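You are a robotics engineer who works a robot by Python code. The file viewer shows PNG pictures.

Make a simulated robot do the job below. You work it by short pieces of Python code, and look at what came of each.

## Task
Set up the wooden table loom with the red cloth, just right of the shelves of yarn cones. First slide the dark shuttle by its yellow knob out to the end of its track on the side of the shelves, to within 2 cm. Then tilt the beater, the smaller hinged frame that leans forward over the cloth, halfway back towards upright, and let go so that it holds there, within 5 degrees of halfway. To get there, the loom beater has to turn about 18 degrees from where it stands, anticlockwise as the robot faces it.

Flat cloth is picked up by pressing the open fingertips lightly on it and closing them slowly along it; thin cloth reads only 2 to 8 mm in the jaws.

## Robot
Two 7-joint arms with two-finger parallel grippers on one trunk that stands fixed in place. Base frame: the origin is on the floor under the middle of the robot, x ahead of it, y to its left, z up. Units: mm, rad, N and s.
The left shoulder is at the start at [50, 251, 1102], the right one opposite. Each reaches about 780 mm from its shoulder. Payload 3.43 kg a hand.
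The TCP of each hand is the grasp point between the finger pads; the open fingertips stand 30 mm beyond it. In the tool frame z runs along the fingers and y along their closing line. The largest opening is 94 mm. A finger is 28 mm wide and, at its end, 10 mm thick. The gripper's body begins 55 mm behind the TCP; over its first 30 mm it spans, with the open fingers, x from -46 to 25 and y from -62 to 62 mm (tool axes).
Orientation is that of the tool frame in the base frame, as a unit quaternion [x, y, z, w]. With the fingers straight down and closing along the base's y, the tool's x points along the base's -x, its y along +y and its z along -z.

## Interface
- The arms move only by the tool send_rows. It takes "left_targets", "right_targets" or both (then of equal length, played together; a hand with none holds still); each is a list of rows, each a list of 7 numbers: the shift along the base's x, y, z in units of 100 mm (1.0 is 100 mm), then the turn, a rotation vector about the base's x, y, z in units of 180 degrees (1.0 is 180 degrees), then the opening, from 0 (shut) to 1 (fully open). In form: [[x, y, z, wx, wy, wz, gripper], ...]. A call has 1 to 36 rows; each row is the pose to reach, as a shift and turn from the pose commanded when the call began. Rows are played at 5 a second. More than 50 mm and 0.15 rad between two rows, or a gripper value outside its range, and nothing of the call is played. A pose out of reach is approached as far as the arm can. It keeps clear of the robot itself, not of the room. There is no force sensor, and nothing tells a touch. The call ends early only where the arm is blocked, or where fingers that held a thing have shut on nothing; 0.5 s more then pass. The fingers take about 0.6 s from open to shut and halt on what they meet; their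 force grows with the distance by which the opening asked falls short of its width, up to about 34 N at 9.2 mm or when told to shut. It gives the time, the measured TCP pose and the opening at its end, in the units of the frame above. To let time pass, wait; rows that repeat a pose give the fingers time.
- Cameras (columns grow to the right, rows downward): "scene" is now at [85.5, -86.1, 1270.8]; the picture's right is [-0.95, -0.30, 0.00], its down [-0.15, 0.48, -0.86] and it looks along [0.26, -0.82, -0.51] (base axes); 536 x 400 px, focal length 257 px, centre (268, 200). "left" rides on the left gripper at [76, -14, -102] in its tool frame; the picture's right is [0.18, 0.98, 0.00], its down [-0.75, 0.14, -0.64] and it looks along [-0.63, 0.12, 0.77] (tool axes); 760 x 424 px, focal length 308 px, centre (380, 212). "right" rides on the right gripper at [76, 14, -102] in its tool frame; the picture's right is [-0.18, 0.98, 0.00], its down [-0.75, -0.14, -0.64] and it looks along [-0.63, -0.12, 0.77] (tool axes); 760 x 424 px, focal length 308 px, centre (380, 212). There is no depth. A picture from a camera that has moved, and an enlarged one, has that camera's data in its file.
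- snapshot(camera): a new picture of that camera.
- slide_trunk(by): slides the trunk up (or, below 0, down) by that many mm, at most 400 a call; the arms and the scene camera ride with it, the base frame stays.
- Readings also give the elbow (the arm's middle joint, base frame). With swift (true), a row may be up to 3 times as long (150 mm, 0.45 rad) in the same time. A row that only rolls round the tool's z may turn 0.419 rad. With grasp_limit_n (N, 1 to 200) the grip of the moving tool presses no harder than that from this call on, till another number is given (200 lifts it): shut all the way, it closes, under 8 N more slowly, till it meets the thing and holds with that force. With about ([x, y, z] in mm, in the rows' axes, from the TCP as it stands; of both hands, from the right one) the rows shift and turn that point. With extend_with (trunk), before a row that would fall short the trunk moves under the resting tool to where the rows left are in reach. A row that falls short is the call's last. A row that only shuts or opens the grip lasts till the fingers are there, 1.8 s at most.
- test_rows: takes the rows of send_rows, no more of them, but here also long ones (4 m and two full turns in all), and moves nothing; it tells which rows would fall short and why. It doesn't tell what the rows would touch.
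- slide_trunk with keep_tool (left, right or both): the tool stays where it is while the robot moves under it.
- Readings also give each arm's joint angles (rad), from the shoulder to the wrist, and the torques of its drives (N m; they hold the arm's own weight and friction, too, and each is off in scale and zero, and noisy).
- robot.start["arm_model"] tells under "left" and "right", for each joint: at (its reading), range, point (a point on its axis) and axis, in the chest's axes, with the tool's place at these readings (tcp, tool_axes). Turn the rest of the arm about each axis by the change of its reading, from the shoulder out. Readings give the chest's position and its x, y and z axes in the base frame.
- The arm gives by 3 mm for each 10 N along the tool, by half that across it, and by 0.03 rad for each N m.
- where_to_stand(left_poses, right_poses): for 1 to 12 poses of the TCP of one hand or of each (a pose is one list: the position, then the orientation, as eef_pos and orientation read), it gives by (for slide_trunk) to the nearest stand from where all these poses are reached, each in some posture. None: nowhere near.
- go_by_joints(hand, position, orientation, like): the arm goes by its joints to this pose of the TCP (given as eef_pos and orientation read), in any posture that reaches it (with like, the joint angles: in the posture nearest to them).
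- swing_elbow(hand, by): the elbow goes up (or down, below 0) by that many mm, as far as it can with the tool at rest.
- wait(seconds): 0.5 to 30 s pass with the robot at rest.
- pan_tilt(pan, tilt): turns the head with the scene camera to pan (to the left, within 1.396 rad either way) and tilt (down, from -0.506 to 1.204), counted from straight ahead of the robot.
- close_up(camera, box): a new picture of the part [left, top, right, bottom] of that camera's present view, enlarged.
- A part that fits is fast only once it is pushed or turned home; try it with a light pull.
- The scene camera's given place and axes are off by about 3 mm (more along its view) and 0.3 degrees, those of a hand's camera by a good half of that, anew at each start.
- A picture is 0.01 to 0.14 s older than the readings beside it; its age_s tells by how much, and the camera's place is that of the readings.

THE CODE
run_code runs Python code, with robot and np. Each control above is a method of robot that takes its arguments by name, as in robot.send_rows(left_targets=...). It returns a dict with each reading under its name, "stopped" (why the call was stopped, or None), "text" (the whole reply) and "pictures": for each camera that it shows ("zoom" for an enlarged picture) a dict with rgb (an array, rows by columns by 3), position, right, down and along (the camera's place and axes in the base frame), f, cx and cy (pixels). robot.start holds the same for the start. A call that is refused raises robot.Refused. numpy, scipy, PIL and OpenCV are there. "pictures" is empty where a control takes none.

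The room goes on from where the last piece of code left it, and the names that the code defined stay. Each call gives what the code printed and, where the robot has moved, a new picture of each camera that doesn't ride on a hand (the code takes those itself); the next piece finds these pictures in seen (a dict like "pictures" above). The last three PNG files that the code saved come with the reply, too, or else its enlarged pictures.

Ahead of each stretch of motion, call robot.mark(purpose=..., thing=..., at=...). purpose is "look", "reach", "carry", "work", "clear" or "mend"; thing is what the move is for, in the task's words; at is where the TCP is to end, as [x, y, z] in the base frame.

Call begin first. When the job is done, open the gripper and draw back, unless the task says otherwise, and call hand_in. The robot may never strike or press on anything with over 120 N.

Request:
begin()

```text
The code runs in /workdir/runs/start0.
clock: 0.0
left_eef_pos: [402.2, -35.0, 1087.7]
left_orientation: [-0.001, 1.0, 0.0, 0.001]
left_gripper_width: 94.0
left_joint angles: [2.046, 0.021, -1.585, 1.323, -1.108, 1.681, -1.815]
left_joint torques: [13.29, 2.59, 4.05, -3.09, -0.14, -0.03, -0.07]
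left_elbow: [315.9, 237.9, 1238.3]
right_eef_pos: [160.8, -582.4, 1087.2]
right_orientation: [0.0, 1.0, 0.0, 0.001]
right_gripper_width: 94.0
right_joint angles: [1.916, 0.271, 1.136, 1.82, 1.155, 1.796, 0.929]
right_joint torques: [7.41, -3.01, -6.16, -2.5, -0.04, 0.02, 0.12]
right_elbow: [312.9, -346.7, 1205.5]
trunk travel left (down, up): [-317.0, 114.0]
chest position: [-0.6, 1.0, 1101.3]
chest axes: [[1.0, 0.0004, 0.0], [-0.0004, 1.0, 0.0], [0.0, 0.0, 1.0]]
head pan, tilt: [-1.267, 0.531]
at 0 s; pictures: scene
```

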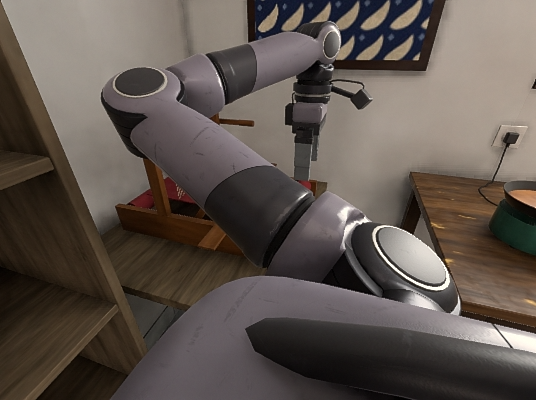

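```python
from PIL import Image
import json
print(robot.start.keys())
print(robot.start['text'])
print(json.dumps(robot.start['arm_model'],default=lambda o:np.array(o).tolist()))
def save(p,name,scale=1):
    im=Image.fromarray(np.asarray(p['rgb']).astype('uint8'))
    if scale!=1: im=im.resize((int(im.width*scale),int(im.height*scale)),Image.LANCZOS)
    im.save(name)
def info(p):
    return {k:(np.round(v,4).tolist() if not isinstance(v,str) else v) for k,v in p.items() if k!='rgb'}
P={}
for c in ['scene','left','right']:
    r=robot.snapshot(camera=c)
    p=r['pictures'][c]; P[c+'0']=p
    save(p,c+'0.png',2 if c=='scene' else 1.5); print(c,info(p))
```

```text
dict_keys(['stopped', 'text', 'clock', 'left_eef_pos', 'left_orientation', 'left_gripper_width', 'left_joint angles', 'left_joint torques', 'left_elbow', 'right_eef_pos', 'right_orientation', 'right_gripper_width', 'right_joint angles', 'right_joint torques', 'right_elbow', 'trunk travel left (down, up)', 'chest position', 'chest axes', 'head pan, tilt', 'pictures', 'arm_model'])
clock: 0.0
left_eef_pos: [402.2, -35.0, 1087.7]
left_orientation: [-0.001, 1.0, 0.0, 0.001]
left_gripper_width: 94.0
left_joint angles: [2.046, 0.021, -1.585, 1.323, -1.108, 1.681, -1.815]
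left_joint torques: [13.29, 2.59, 4.05, -3.09, -0.14, -0.03, -0.07]
left_elbow: [315.9, 237.9, 1238.3]
right_eef_pos: [160.8, -582.4, 1087.2]
right_orientation: [0.0, 1.0, 0.0, 0.001]
right_gripper_width: 94.0
right_joint angles: [1.916, 0.271, 1.136, 1.82, 1.155, 1.796, 0.929]
right_joint torques: [7.41, -3.01, -6.16, -2.5, -0.04, 0.02, 0.12]
right_elbow: [312.9, -346.7, 1205.5]
trunk travel left (down, up): [-317.0, 114.0]
chest position: [-0.6, 1.0, 1101.3]
chest axes: [[1.0, 0.0004, 0.0], [-0.0004, 1.0, 0.0], [0.0, 0.0, 1.0]]
head pan, tilt: [-1.267, 0.531]
{"left": {"at": [2.045, 0.02112, -1.58424, 1.32296, -1.10916, 1.68005, -1.81532], "range": [[-1.15192, 2.96706], [-0.40143, 2.56563], [-2.56563, 2.56563], [0.03491, 2.51327], [-2.86234, 2.86234], [-2.00713, 2.00713], [-3.00197, 3.00197]], "point": [[50.0, 186.7, 0.0], [50.0, 251.1, 0.0], [129.4, 253.0, 40.8], [315.2, 237.4, 135.8], [354.7, 153.9, 154.8], [402.2, -34.9, 176.3], [402.2, -34.9, 121.3]], "axis": [[0.0, -1.0, 0.0], [-0.4566, 0.0, 0.8897], [-0.8895, -0.0211, -0.4565], [0.4563, 0.0135, -0.8897], [-0.2424, 0.9639, -0.1097], [0.9698, 0.244, 0.0003], [-0.0005, 0.0006, 1.0]], "slides": [false, false, false, false, false, false, false], "tcp": [402.3, -35.0, -13.7], "tool_axes": [[-1.0, -0.002, -0.0005], [-0.002, 1.0, -0.0006], [0.0005, -0.0006, -1.0]]}, "right": {"at": [1.91655, 0.27018, 1.13691, 1.82125, 1.15471, 1.79542, 0.92904], "range": [[-1.15192, 2.96706], [-0.40143, 2.56563], [-2.56563, 2.56563], [0.03491, 2.51327], [-2.86234, 2.86234], [-2.00713, 2.00713], [-3.00197, 3.00197]], "point": [[50.0, -186.7, 0.0], [50.0, -251.1, 0.0], [131.0, -275.0, 29.2], [312.4, -348.0, 103.5], [274.4, -429.5, 131.9], [160.2, -582.5, 175.5], [160.2, -582.5, 120.5]], "axis": [[0.0, -1.0, 0.0], [0.3389, 0.0, -0.9408], [0.9067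, -0.2668, 0.3266], [0.2019, -0.4051, -0.8917], [-0.5834, -0.7811, 0.2228], [0.8012, -0.5984, 0.0001], [0.0001, -0.0001, -1.0]], "slides": [false, false, false, false, false, false, false], "tcp": [160.2, -582.5, -14.5], "tool_axes": [[-1.0, -0.0003, -0.0001], [-0.0003, 1.0, -0.0001], [0.0001, -0.0001, -1.0]]}}
scene {'position': [85.5, -86.1, 1270.8], 'right': [-0.954, -0.2999, 0.0], 'down': [-0.1518, 0.4827, -0.8625], 'along': [0.2587, -0.8228, -0.506], 'f': 256.7, 'cx': 268.0, 'cy': 200.0, 'age_s': 0.04}
left {'position': [324.4, -49.1, 1190.4], 'right': [-0.1867, 0.9825, -0.002], 'down': [0.7526, 0.1443, 0.6424], 'along': [0.6313, 0.1184, -0.7664], 'f': 307.7, 'cx': 380.0, 'cy': 212.0, 'age_s': 0.039}
right {'position': [83.3, -569.4, 1189.4], 'right': [0.1839, 0.9829, 0.0004], 'down': [0.7532, -0.1412, 0.6425], 'along': [0.6316, -0.1179, -0.7663], 'f': 307.7, 'cx': 380.0, 'cy': 212.0, 'age_s': 0.052}
at 0 s; pictures: scene0.png, left0.png, right0.png
```

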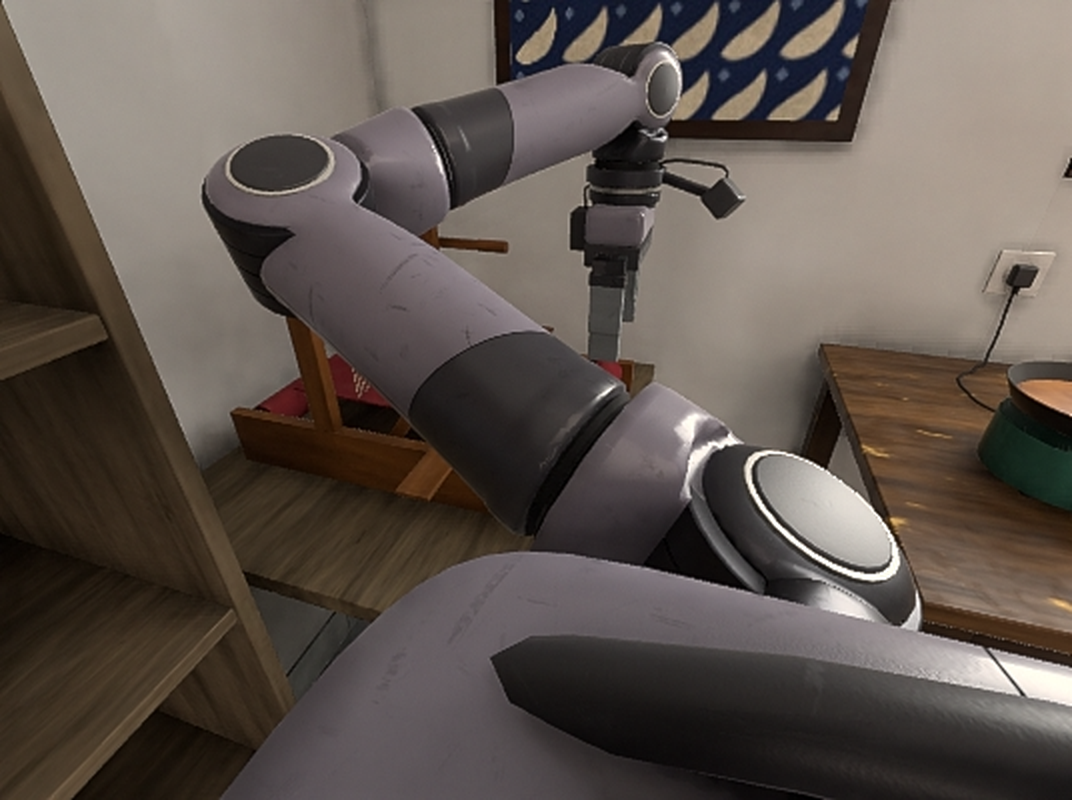

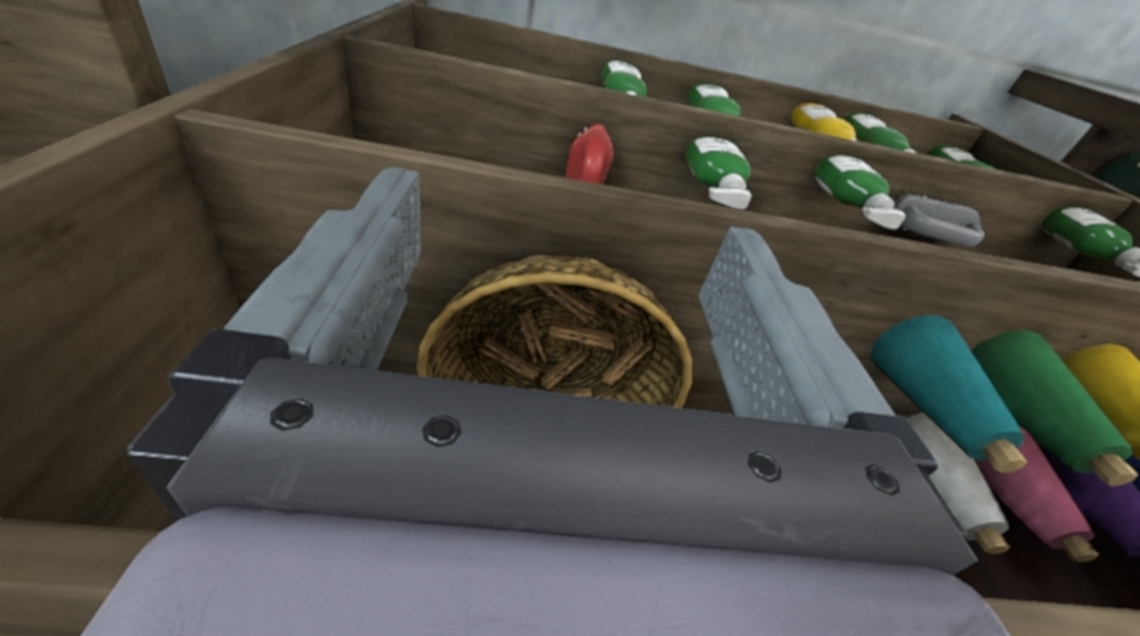

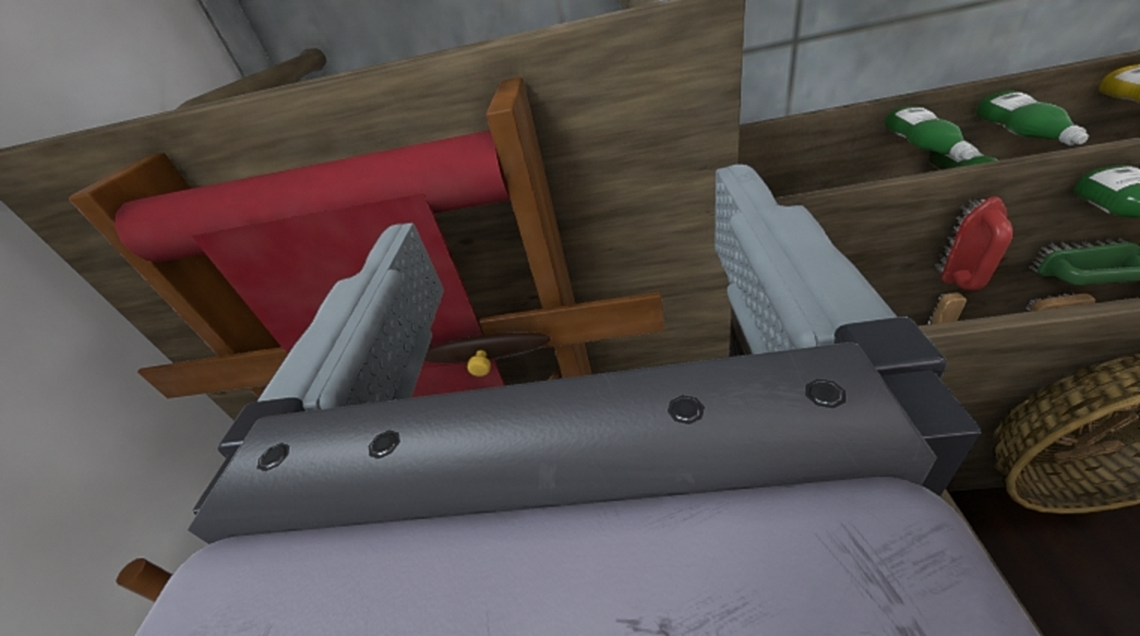

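```python
def zoom(c,box,name,rot=False):
    r=robot.close_up(camera=c,box=box)
    p=r['pictures']['zoom']; P[name]=p
    save(p,name+'.png'); print(name,p['rgb'].shape,info(p))
    return p
zoom('scene',[100,100,340,300],'sz1')
zoom('right',[250,170,470,290],'rz1')
zoom('scene',[170,200,260,270],'sz2')
```

```text
sz1 (400, 536, 3) {'position': [85.5, -86.1, 1270.8], 'right': [-0.954, -0.2999, 0.0], 'down': [-0.1518, 0.4827, -0.8625], 'along': [0.2587, -0.8228, -0.506], 'f': 513.3, 'cx': 364.0, 'cy': 200.0, 'age_s': 0.04}
rz1 (424, 760, 3) {'position': [83.3, -569.4, 1189.4], 'right': [0.1839, 0.9829, 0.0004], 'down': [0.7532, -0.1412, 0.6425], 'along': [0.6316, -0.1179, -0.7663], 'f': 1062.9, 'cx': 449.1, 'cy': 149.8, 'age_s': 0.052}
sz2 (400, 536, 3) {'position': [85.5, -86.1, 1270.8], 'right': [-0.954, -0.2999, 0.0], 'down': [-0.1518, 0.4827, -0.8625], 'along': [0.2587, -0.8228, -0.506], 'f': 1466.7, 'cx': 570.9, 'cy': 0.0, 'age_s': 0.04}
at 0 s; pictures: sz1.png, rz1.png, sz2.png
```

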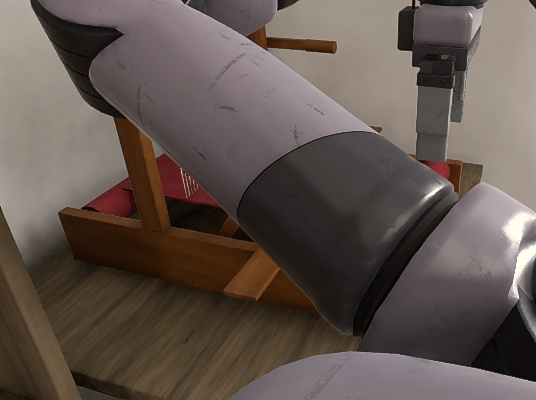

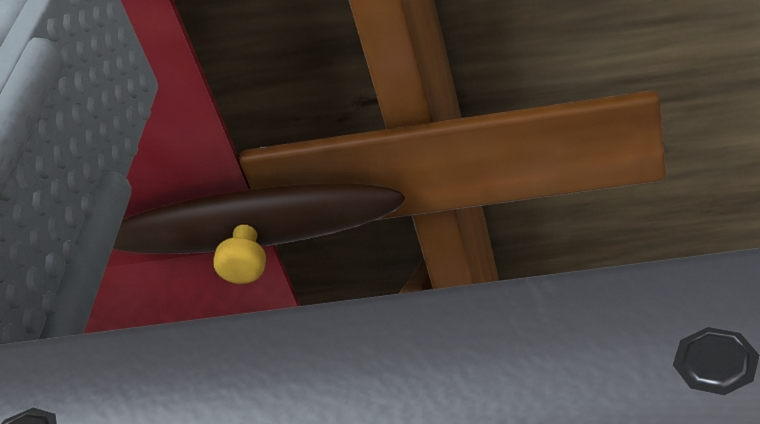

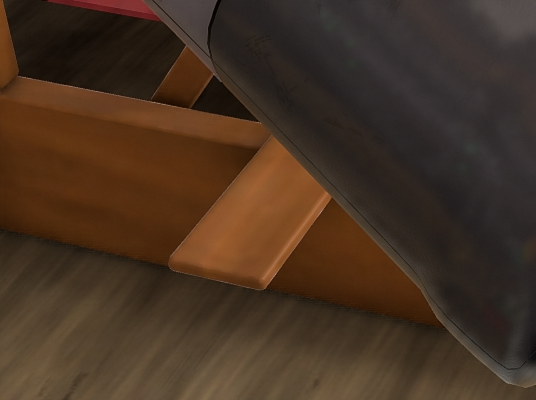

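```python
np.set_printoptions(suppress=True,precision=3,linewidth=160)
def ray(p,u,v):
    d=np.array(p['along'])+np.array(p['right'])*(u-p['cx'])/p['f']+np.array(p['down'])*(v-p['cy'])/p['f']
    return np.array(p['position'],float),d/np.linalg.norm(d)
def tri(*obs):
    A=np.zeros((3,3));b=np.zeros(3);R=[]
    for p,u,v in obs:
        o,d=ray(P[p] if isinstance(p,str) else p,u,v);M=np.eye(3)-np.outer(d,d);A+=M;b+=M@o;R.append((o,M))
    x=np.linalg.solve(A,b)
    return x,[round(float(np.linalg.norm(M@(x-o))),1) for o,M in R]
def onp(p,u,v,val,ax=2):
    o,d=ray(P[p] if isinstance(p,str) else p,u,v);return o+d*(val-o[ax])/d[ax]
def proj(p,X):
    p=P[p] if isinstance(p,str) else p
    d=np.array(X,float)-np.array(p['position']);z=d@np.array(p['along'])
    return np.array([p['cx']+p['f']*(d@np.array(p['right']))/z,p['cy']+p['f']*(d@np.array(p['down']))/z]).T
a=tri(('rz1',659,93),('sz2',265,284));b=tri(('rz1',665,178),('sz2',169,264));print(a,b)
zt=(a[0][2]+b[0][2])/2
for n,(u,v) in dict(farend1=(138,369),farend2=(168,397),side_front1=(521,79),side_front2=(499,83),side_top1=(514,110),side_top2=(487,114),farside=(71,197)).items():
    print(n,onp('right0',u/1.5,v/1.5,zt))
for dz in (10,20,30,40,50,60): print(dz,onp('rz1',240,260,zt+dz),onp('rz1',405,198,zt+dz),onp('rz1',245,232,zt+dz))
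print('peg',tri(('right0',132/1.5,572/1.5),('sz1',335,47)))
```

```text
(array([ 371.307, -530.948,  821.881]), [0.1, 0.1]) (array([ 421.228, -531.034,  821.164]), [0.5, 0.5])
farend1 [  370.282 -1126.48    821.522]
farend2 [  419.621 -1128.577   821.522]
side_front1 [ 157.627 -619.318  821.522]
side_front2 [ 157.251 -635.745  821.522]
side_top1 [ 177.318 -629.856  821.522]
side_top2 [ 176.333 -650.742  821.522]
farside [  175.87  -1019.244   821.522]
10 [ 427.752 -736.074  831.522] [ 402.799 -649.543  831.522] [ 410.142 -727.972  831.522]
20 [ 418.127 -731.417  841.522] [ 393.871 -647.304  841.522] [ 401.009 -723.541  841.522]
30 [ 408.502 -726.76   851.522] [ 384.944 -645.064  851.522] [ 391.876 -719.11   851.522]
40 [ 398.877 -722.102  861.522] [ 376.016 -642.825  861.522] [ 382.744 -714.68   861.522]
50 [ 389.252 -717.445  871.522] [ 367.089 -640.585  871.522] [ 373.611 -710.249  871.522]
60 [ 379.627 -712.788  881.522] [ 358.161 -638.346  881.522] [ 364.478 -705.818  881.522]
peg (array([  442.348, -1033.967,  1020.86 ]), [1.5, 1.5])
at 0 s; pictures: none, as the robot has not moved
```

```python
from scipy.spatial.transform import Rotation as Rot, Slerp
def tri2(*obs):
    A=np.zeros((2,2));b=np.zeros(2)
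    for p,u,v in obs:
        o,d=ray(P[p],u,v);o=o[:2];d=d[:2]/np.linalg.norm(d[:2]);M=np.eye(2)-np.outer(d,d);A+=M;b+=M@o
    return np.linalg.solve(A,b)
print('shelf corner',tri2(('left0',170/1.5,95/1.5),('scene0',202/2,470/2)))
zoom('scene',[245,140,335,207],'sz3')
zoom('scene',[195,100,285,167],'sz4')
zoom('scene',[135,150,225,217],'sz5')
for y in (-660,-670,-680):
    print(y,[onp('sz2',u,v,y,1) for u,v in [(152,100),(187,46),(190,106),(212,74)]])
print(onp('sz1',380,130,-1000,1))
print('castle',[onp('sz1',u,v,-630,1) for u,v in [(143,227),(161,229),(114,118),(137,122)]])
AM=robot.start['arm_model']
def fk(q,hand='right',chest=None):
    m=AM[hand];pts=np.array(m['point'],float);ax=np.array(m['axis'],float);tcp=np.array(m['tcp'],float);T=np.array(m['tool_axes'],float).T
    for i in range(7):
        R=Rot.from_rotvec(ax[i]/np.linalg.norm(ax[i])*(q[i]-m['at'][i])).as_matrix();c=pts[i].copy()
        pts[i+1:]=(pts[i+1:]-c)@R.T+c;ax[i+1:]=ax[i+1:]@R.T;tcp=R@(tcp-c)+c;T=R@T
    c=np.array(chest if chest is not None else robot.start['chest position'])
    return tcp+c,T,pts+c
S=dict(robot.start)
R0=Rot.from_quat([0,1,0,0])
def ori(th,yaw=0,roll=0):
    return Rot.from_euler('z',yaw,degrees=True)*Rot.from_euler('y',-th,degrees=True)*R0*Rot.from_euler('z',roll,degrees=True)
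print(ori(45).as_matrix())
def row(p,R,g,p0,Rs):
    return list((np.array(p)-p0)/100)+list((R*Rs.inv()).as_rotvec()/np.pi)+[g]
p0=np.array(S['right_eef_pos']);Rs=Rot.from_quat(S['right_orientation'])
rows=[row([200,-700,1060],ori(45),.6,p0,Rs),row([300,-720,960],ori(45),.6,p0,Rs),row([396,-720,864],ori(45),.6,p0,Rs),row([396,-600,864],ori(45),.6,p0,Rs)]
print(robot.test_rows(right_targets=rows)['text'])
```

```text
shelf corner [ 483.541 -346.572]
sz3 (400, 536, 3) {'position': [85.5, -86.1, 1270.8], 'right': [-0.954, -0.2999, 0.0], 'down': [-0.1518, 0.4827, -0.8625], 'along': [0.2587, -0.8228, -0.506], 'f': 1528.6, 'cx': 137.0, 'cy': 357.8, 'age_s': 0.04}
sz4 (400, 536, 3) {'position': [85.5, -86.1, 1270.8], 'right': [-0.954, -0.2999, 0.0], 'down': [-0.1518, 0.4827, -0.8625], 'along': [0.2587, -0.8228, -0.506], 'f': 1528.6, 'cx': 434.8, 'cy': 596.0, 'age_s': 0.04}
sz5 (400, 536, 3) {'position': [85.5, -86.1, 1270.8], 'right': [-0.954, -0.2999, 0.0], 'down': [-0.1518, 0.4827, -0.8625], 'along': [0.2587, -0.8228, -0.506], 'f': 1528.6, 'cx': 792.1, 'cy': 298.3, 'age_s': 0.04}
-660 [array([ 509.929, -660.   ,  810.525]), array([ 481.9  , -660.   ,  851.254]), array([ 485.985, -660.   ,  811.43 ]), array([ 468.979, -660.   ,  835.847])]
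-670 [array([ 517.325, -670.   ,  802.505]), array([ 488.807, -670.   ,  843.944]), array([ 492.964, -670.   ,  803.426]), array([ 475.661, -670.   ,  828.268])]
-680 [array([ 524.72 , -680.   ,  794.485]), array([ 495.714, -680.   ,  836.633]), array([ 499.942, -680.   ,  795.422]), array([ 482.343, -680.   ,  820.689])]
[  339.592 -1000.      875.534]
castle [array([ 623.84 , -630.   ,  822.058]), array([ 589.617, -630.   ,  825.083]), array([ 624.886, -630.   , 1005.133]), array([ 586.757, -630.   , 1003.712])]
[[-0.707  0.     0.707]
 [ 0.     1.     0.   ]
 [-0.707  0.    -0.707]]
every row is in reach
at 0 s; pictures: scene, sz3.png, sz4.png, sz5.png
```

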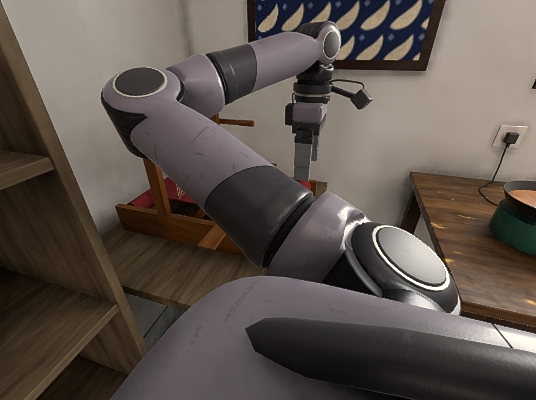

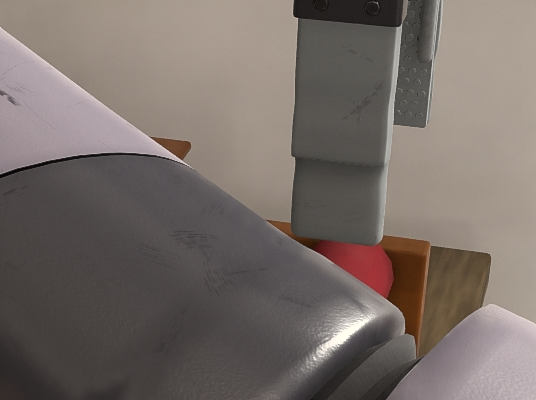

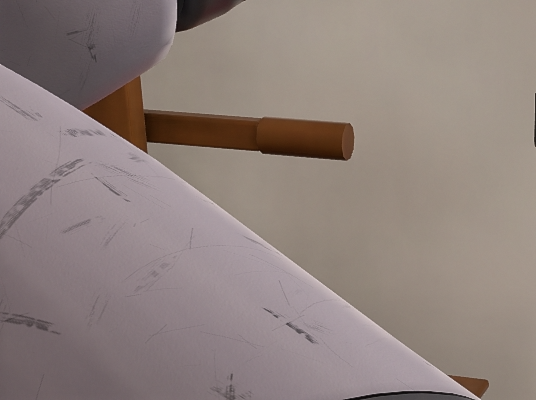

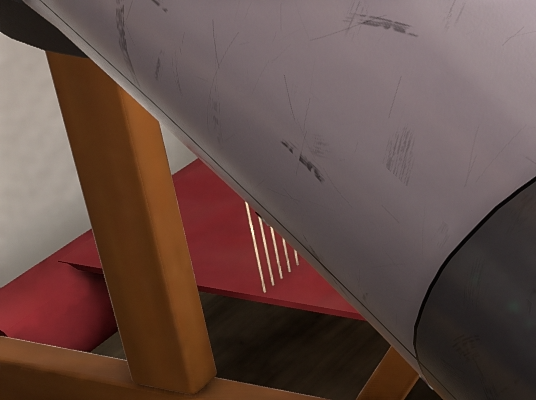

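```python
def upd(r):
    for k,v in r.items():
        if k not in('pictures',): S[k]=v
    return r
def cur(): return np.array(S['right_eef_pos'],float),Rot.from_quat(S['right_orientation'])
CMD={'p':np.array(S['right_eef_pos'],float),'R':Rot.from_quat(S['right_orientation']),'g':1.0}
def play(poses,**kw):
    rows=[row(p,R,float(g),CMD['p'],CMD['R']) for p,R,g in poses]
    r=upd(robot.send_rows(right_targets=[[float(x) for x in w] for w in rows],**kw))
    CMD.update(p=np.array(poses[-1][0],float),R=poses[-1][1],g=poses[-1][2])
    print('\n'.join(l for l in r['text'].split('\n') if not l.startswith('left')));print('stopped',r['stopped'])
    return r
def ease(n): 
    t=np.arange(1,n+1)/n; return 0.5-0.5*np.cos(np.pi*t)
def line(p,R,g,n):
    sl=Slerp([0,1],Rot.concatenate([CMD['R'],R]))
    return [(CMD['p']+(np.array(p)-CMD['p'])*s,sl(min(s,1)),CMD['g']+(g-CMD['g'])*s) for s in ease(n)]
def snap(c,name,scale=1.5,rot=False):
    p=robot.snapshot(camera=c)['pictures'][c];P[name]=p;save(p,name+'.png',scale);print(name,info(p));return p
robot.mark(purpose='reach',thing='yellow knob of the shuttle',at=[240,-720,1015])
play(line([240,-720,1015],ori(45),0.8,10))
snap('right','right1',2);snap('scene','scene1',2)
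```

```text
clock: 2.4
right_eef_pos: [238.2, -720.9, 1016.2]
right_orientation: [-0.002, 0.925, 0.004, 0.38]
right_gripper_width: 75.9
right_joint angles: [2.243, 0.735, 1.559, 1.386, 1.663, 1.646, 1.025]
right_joint torques: [4.84, -8.37, -5.02, -3.07, 0.67, 0.3, 0.1]
right_elbow: [212.3, -469.4, 1230.3]
right joints allow a turn about the tool's z of: [1.92, -4.014]
trunk travel left (down, up): [-317.0, 114.0]
chest position: [-0.5, 1.0, 1101.7]
chest axes: [[1.0, 0.0, -0.0001], [0.0, 1.0, 0.0], [0.0001, 0.0, 1.0]]
head pan, tilt: [-1.267, 0.531]
stopped None
right1 {'position': [111.7, -707.6, 1035.5], 'right': [0.1268, 0.9828, 0.1342], 'down': [0.0832, -0.1454, 0.9858], 'along': [0.9884, -0.1139, -0.1002], 'f': 307.7, 'cx': 380.0, 'cy': 212.0, 'age_s': 0.03}
scene1 {'position': [85.5, -86.1, 1271.1], 'right': [-0.9541, -0.2995, 0.0001], 'down': [-0.1517, 0.4828, -0.8625], 'along': [0.2583, -0.8229, -0.506], 'f': 256.7, 'cx': 268.0, 'cy': 200.0, 'age_s': 0.051}
at 2 s; pictures: scene, right1.png, scene1.png
```

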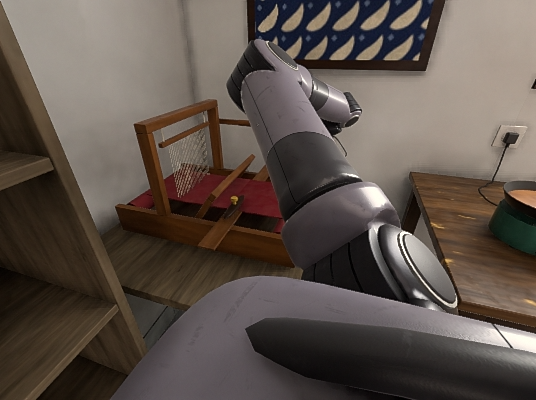

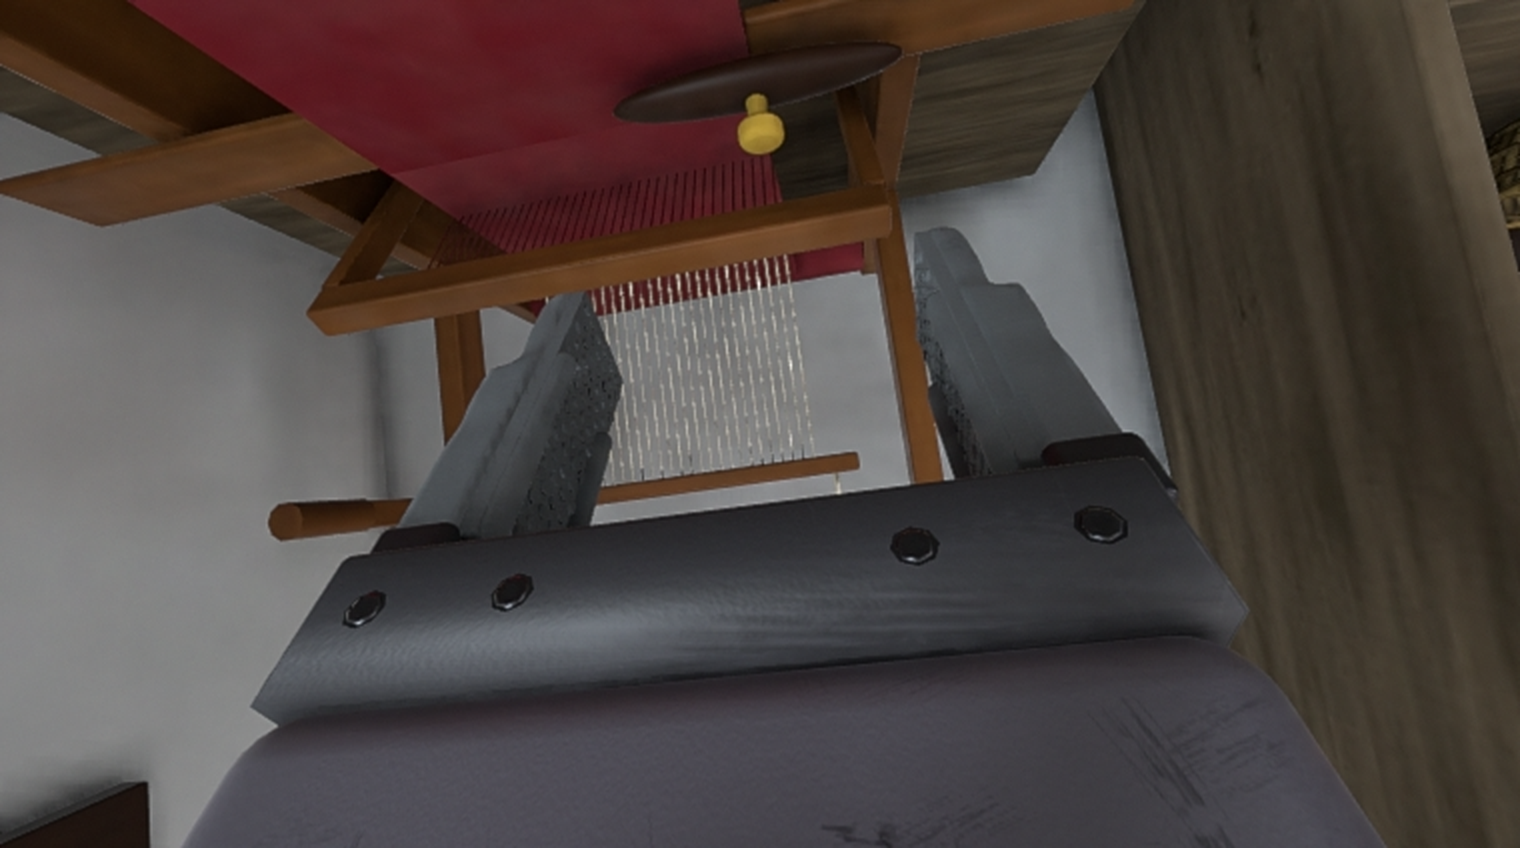

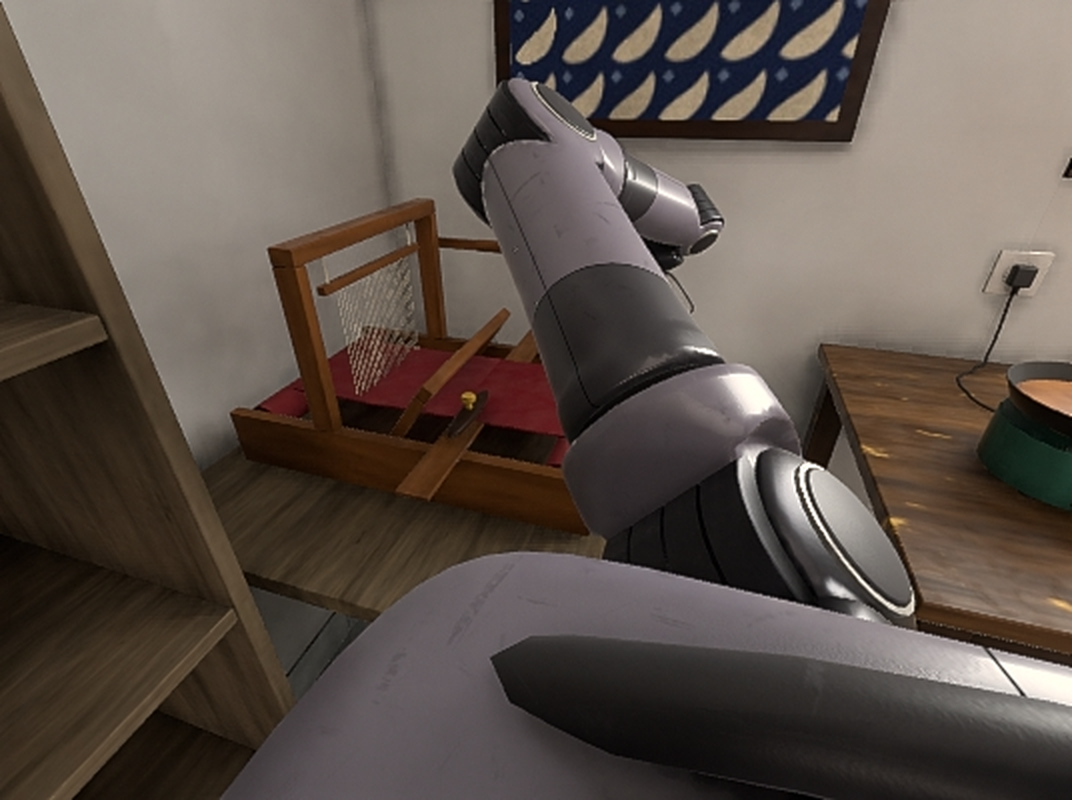

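```python
def zoom(c,box,name,scale=2):
    r=robot.close_up(camera=c,box=box)
    p=r['pictures']['zoom']; P[name]=p
    save(p,name+'.png',scale); print(name,p['rgb'].shape,p['f'],p['cx'],p['cy'])
    return p
zoom('scene',[180,180,270,247],'s1a')
zoom('scene',[195,140,285,207],'s1b')
zoom('right',[295,0,515,123],'r1a')
```

```text
s1a (400, 536, 3) 1528.6 524.1 119.6
s1b (400, 536, 3) 1528.6 434.8 357.8
r1a (424, 760, 3) 1060.6 293.8 730.8
at 2 s; pictures: s1a.png, s1b.png, r1a.png
```

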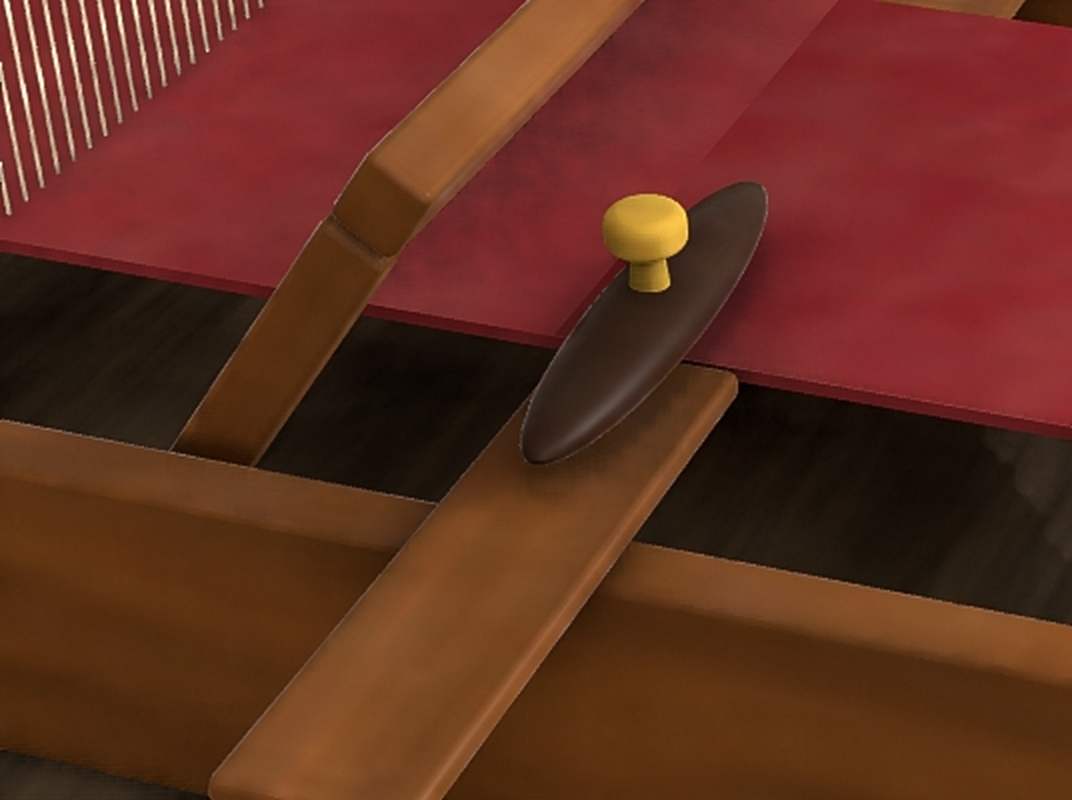

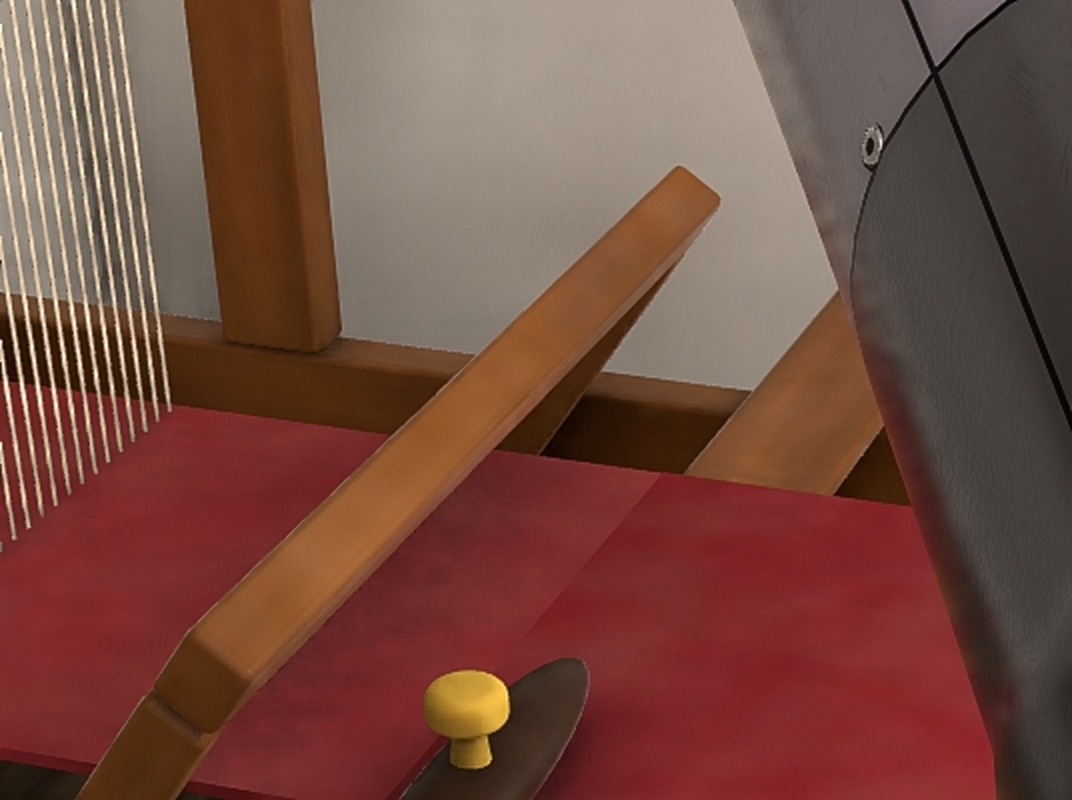

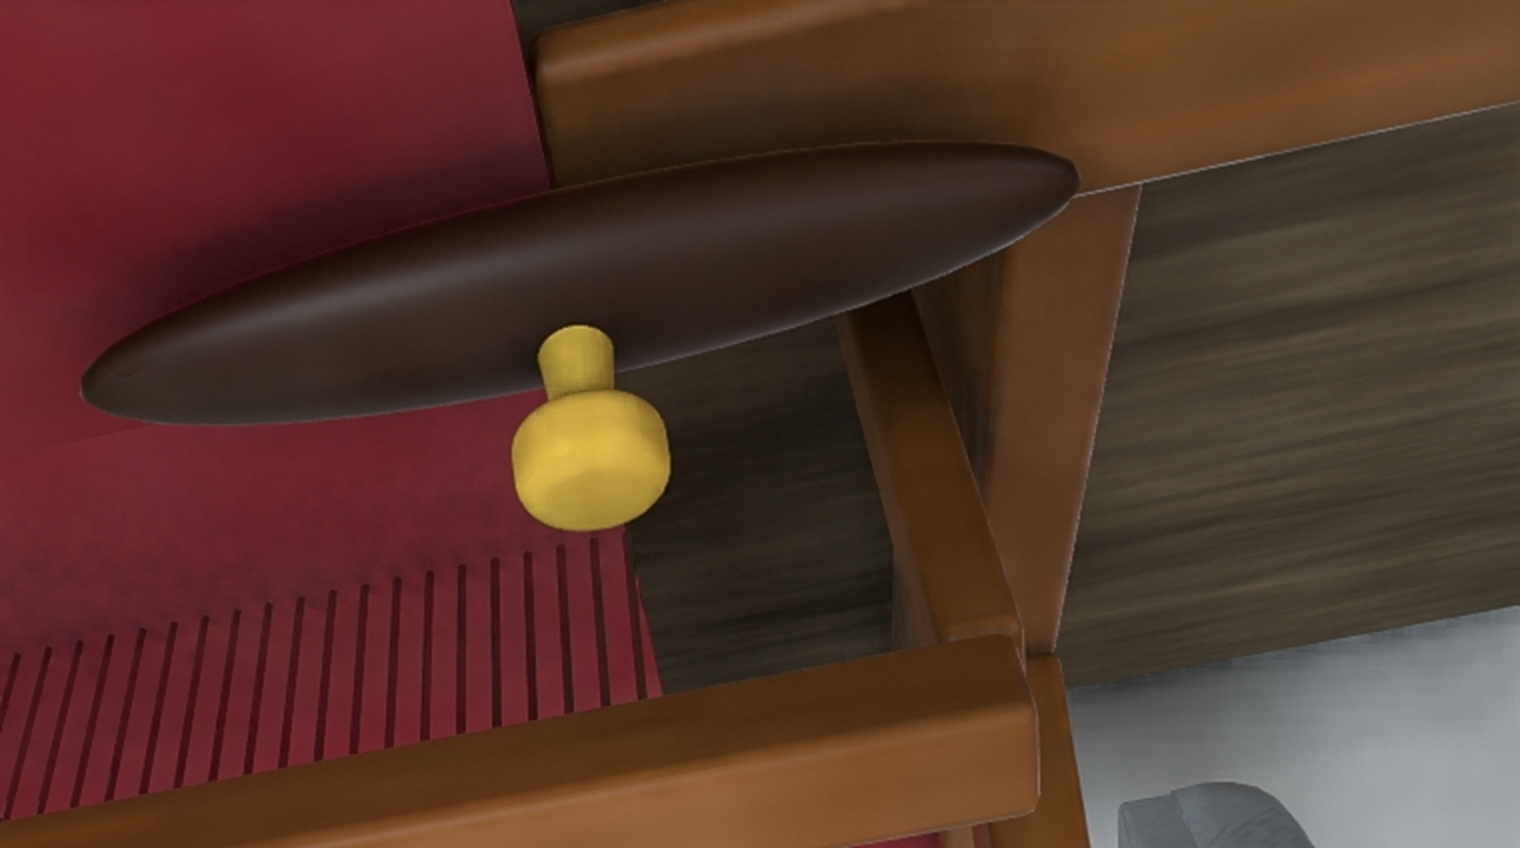

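```python
zoom('right',[100,60,320,183],'r1b')
zoom('scene',[175,192,265,259],'s1c')
```

```text
r1b (424, 760, 3) 1060.6 966.0 524.0
s1c (400, 536, 3) 1528.6 553.9 48.1
at 2 s; pictures: r1b.png, s1c.png
```

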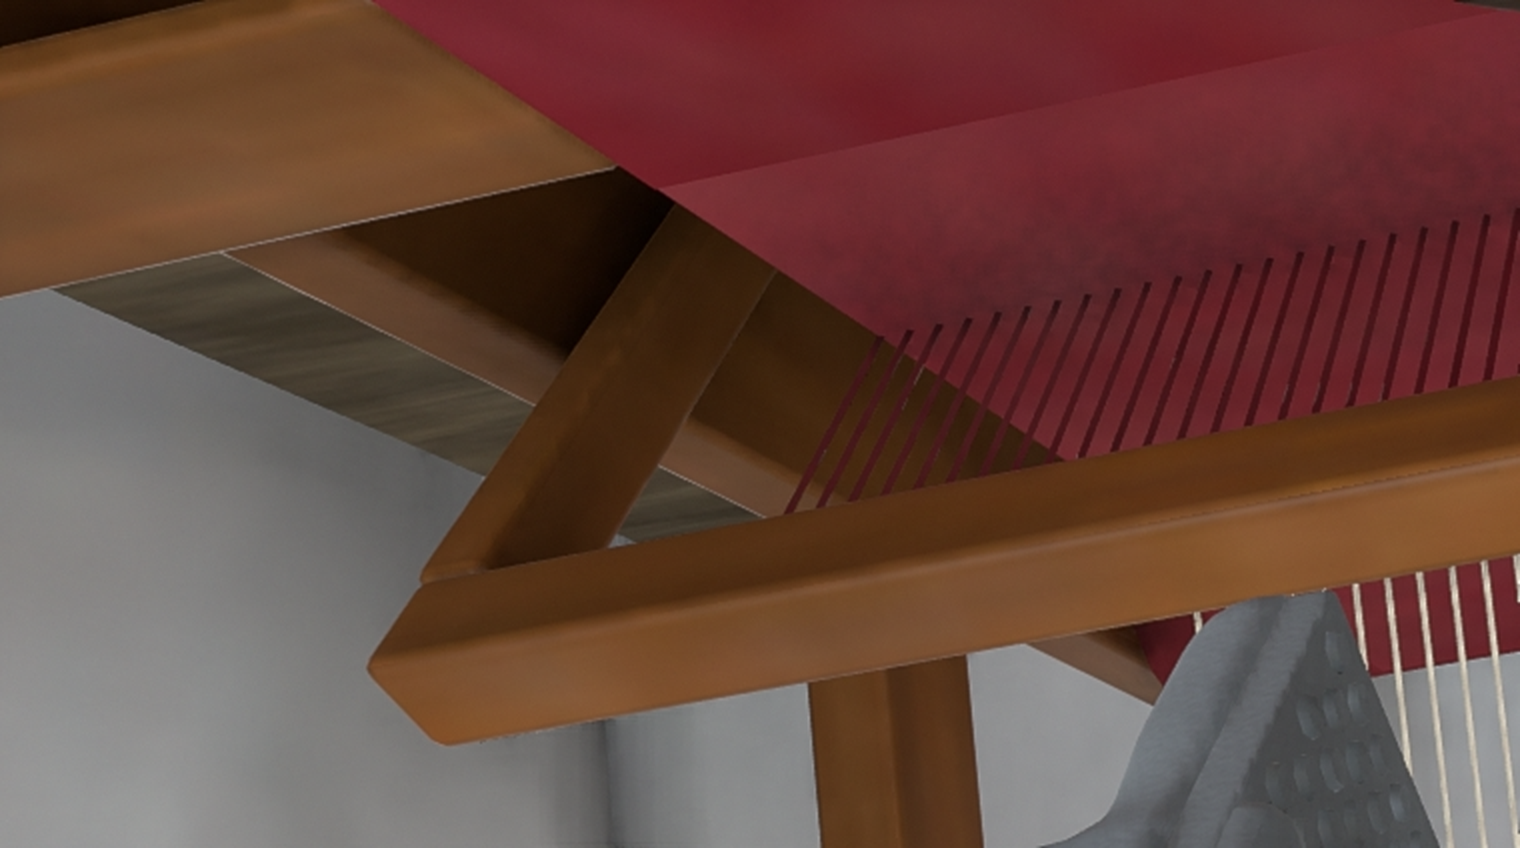

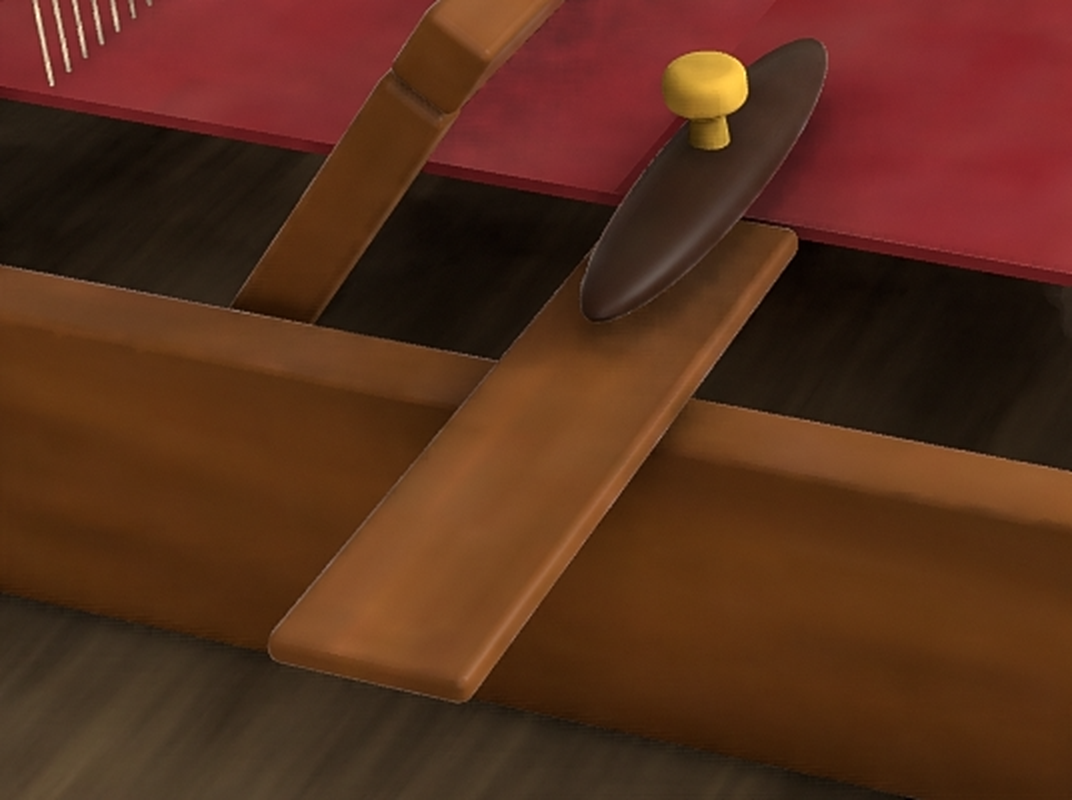

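```python
def H(n,u,v): return (n,u/2,v/2)
knob=tri(H('s1a',646,228),H('r1a',591,460),('rz1',240,260));print('knob',knob)
print('knob dia',86/2/1528.6*((knob[0]-P['s1a']['position'])@P['s1a']['along']),157/2/1060.6*((knob[0]-P['r1a']['position'])@P['r1a']['along']))
print('stem base',tri(H('s1a',650,281),H('r1a',576,350)))
print('shuttle tip near',tri(H('s1a',534,458),H('r1a',1079,180),('rz1',405,198)))
print('shuttle tip far',tri(H('s1a',757,186),H('r1a',81,390)))
print('bar near top back',tri(H('s1a',369,151),H('r1a',1039,811)))
print('bar near top front',tri(H('s1a',430,203),H('r1a',1035,703)))
print('bar near bottom front',tri(H('s1a',391,260),H('r1a',1018,630)))
print('bar far top back',tri(H('s1b',680,164),H('r1b',440,747)))
print('bar far top front',tri(H('s1b',722,200),H('r1b',365,668)))
print('cloth seam near',tri(H('s1a',556,335),('rz1',276,252)),'far',tri(H('s1b',662,473),H('r1b',659,189)))
print('track inner front corner',tri(H('s1a',737,375),H('r1a',538,65),('rz1',241,157)))
for y in (-652,-656,-660):
    A=[onp(*H('s1a',u,v),y,1) for u,v in [(171,450),(326,220),(256,466),(392,264)]]
    print(y,A,np.degrees(np.arctan2(A[0][0]-A[1][0],A[1][2]-A[0][2])),np.degrees(np.arctan2(A[2][0]-A[3][0],A[3][2]-A[2][2])))
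print('track end',[onp(*H('s1c',u,v),821.5) for u,v in [(268,645),(468,685)]])
print('side top',[onp(*H('s1c',u,v),z) for z in (815,821) for u,v in [(0,265),(1072,470),(1072,525)]])
print('side bottom',[onp(*H('s1c',u,v),-630,1) for u,v in [(0,595),(1000,797)]])
```

```text
knob (array([ 395.959, -720.508,  865.286]), [0.4, 0.8, 0.5])
knob dia 22.717709198948842 22.166484103715632
stem base (array([ 396.195, -720.47 ,  848.927]), [0.4, 0.4])
shuttle tip near (array([ 396.235, -647.977,  839.244]), [0.4, 0.7, 0.3])
shuttle tip far (array([ 395.405, -792.719,  839.563]), [0.6, 0.6])
bar near top back (array([ 439.898, -661.292,  911.656]), [0.2, 0.2])
bar near top front (array([ 424.837, -661.256,  900.222]), [0.4, 0.4])
bar near bottom front (array([ 437.086, -660.149,  882.601]), [0.6, 0.6])
bar far top back (array([ 437.399, -995.677,  913.134]), [0.4, 0.4])
bar far top front (array([ 422.58 , -995.193,  902.713]), [0.0, 0.0])
cloth seam near (array([ 425.132, -717.556,  829.443]), [1.8, 1.8]) far (array([ 424.855, -937.409,  828.441]), [0.3, 0.3])
track inner front corner (array([ 371.624, -718.823,  824.541]), [0.1, 0.7, 0.6])
-652 [array([ 504.974, -652.   ,  816.321]), array([ 448.667, -652.   ,  895.967]), array([ 479.752, -652.   ,  816.441]), array([ 431.818, -652.   ,  886.421])] 35.258717488613485 34.41013445512217
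-656 [array([ 507.939, -656.   ,  813.107]), array([ 451.234, -656.   ,  893.315]), array([ 482.539, -656.   ,  813.227]), array([ 434.266, -656.   ,  883.702])] 35.25871748861347 34.410134455122176
-660 [array([ 510.904, -660.   ,  809.892]), array([ 453.801, -660.   ,  890.664]), array([ 485.326, -660.   ,  810.014]), array([ 436.714, -660.   ,  880.983])] 35.25871748861345 34.41013445512218
track end [array([ 421.009, -531.009,  821.5  ]), array([ 372.3  , -532.425,  821.5  ])]
side top [array([ 576.192, -652.636,  815.   ]), array([ 272.67, -653.27,  815.  ]), array([ 266.053, -632.915,  815.   ]), array([ 569.737, -645.184,  821.   ]), array([ 270.208, -645.809,  821.   ]), array([ 263.677, -625.722,  821.   ])]
side bottom [array([ 581.199, -630.   ,  717.654]), array([ 284.845, -630.   ,  725.614])]
at 2 s; pictures: none, as the robot has not moved
```

```python
tgt=[386,-720,884.5]
robot.mark(purpose='reach',thing='yellow knob of the shuttle',at=tgt)
play(line(tgt,ori(35),0.5,11))
snap('right','right2',2);zoom('scene',[180,170,290,252],'s2a')
print(proj('right2',knob[0])*2)
```

```text
clock: 5.2
right_eef_pos: [385.5, -719.4, 885.4]
right_orientation: [-0.002, 0.954, -0.002, 0.299]
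right_gripper_width: 46.2
right_joint angles: [1.82, 0.677, 2.023, 1.072, 1.716, 1.246, 1.302]
right_joint torques: [9.6, -3.84, -4.69, -3.22, 0.53, 0.14, 0.18]
right_elbow: [267.6, -453.7, 1144.8]
right joints allow a turn about the tool's z of: [1.571, -4.363]
trunk travel left (down, up): [-317.0, 114.0]
chest position: [-0.6, 1.0, 1101.7]
chest axes: [[1.0, 0.0, 0.0], [0.0, 1.0, 0.0001], [0.0, -0.0001, 1.0]]
head pan, tilt: [-1.267, 0.531]
stopped None
right2 {'position': [264.3, -706.7, 926.5], 'right': [0.1483, 0.9839, 0.0996], 'down': [0.2547, -0.1353, 0.9575], 'along': [0.9556, -0.1166, -0.2706], 'f': 307.7, 'cx': 380.0, 'cy': 212.0, 'age_s': 0.053}
s2a (400, 536, 3) 1250.7 428.8 146.4
[759.326 324.797]
at 5 s; pictures: scene, right2.png, s2a.png
```

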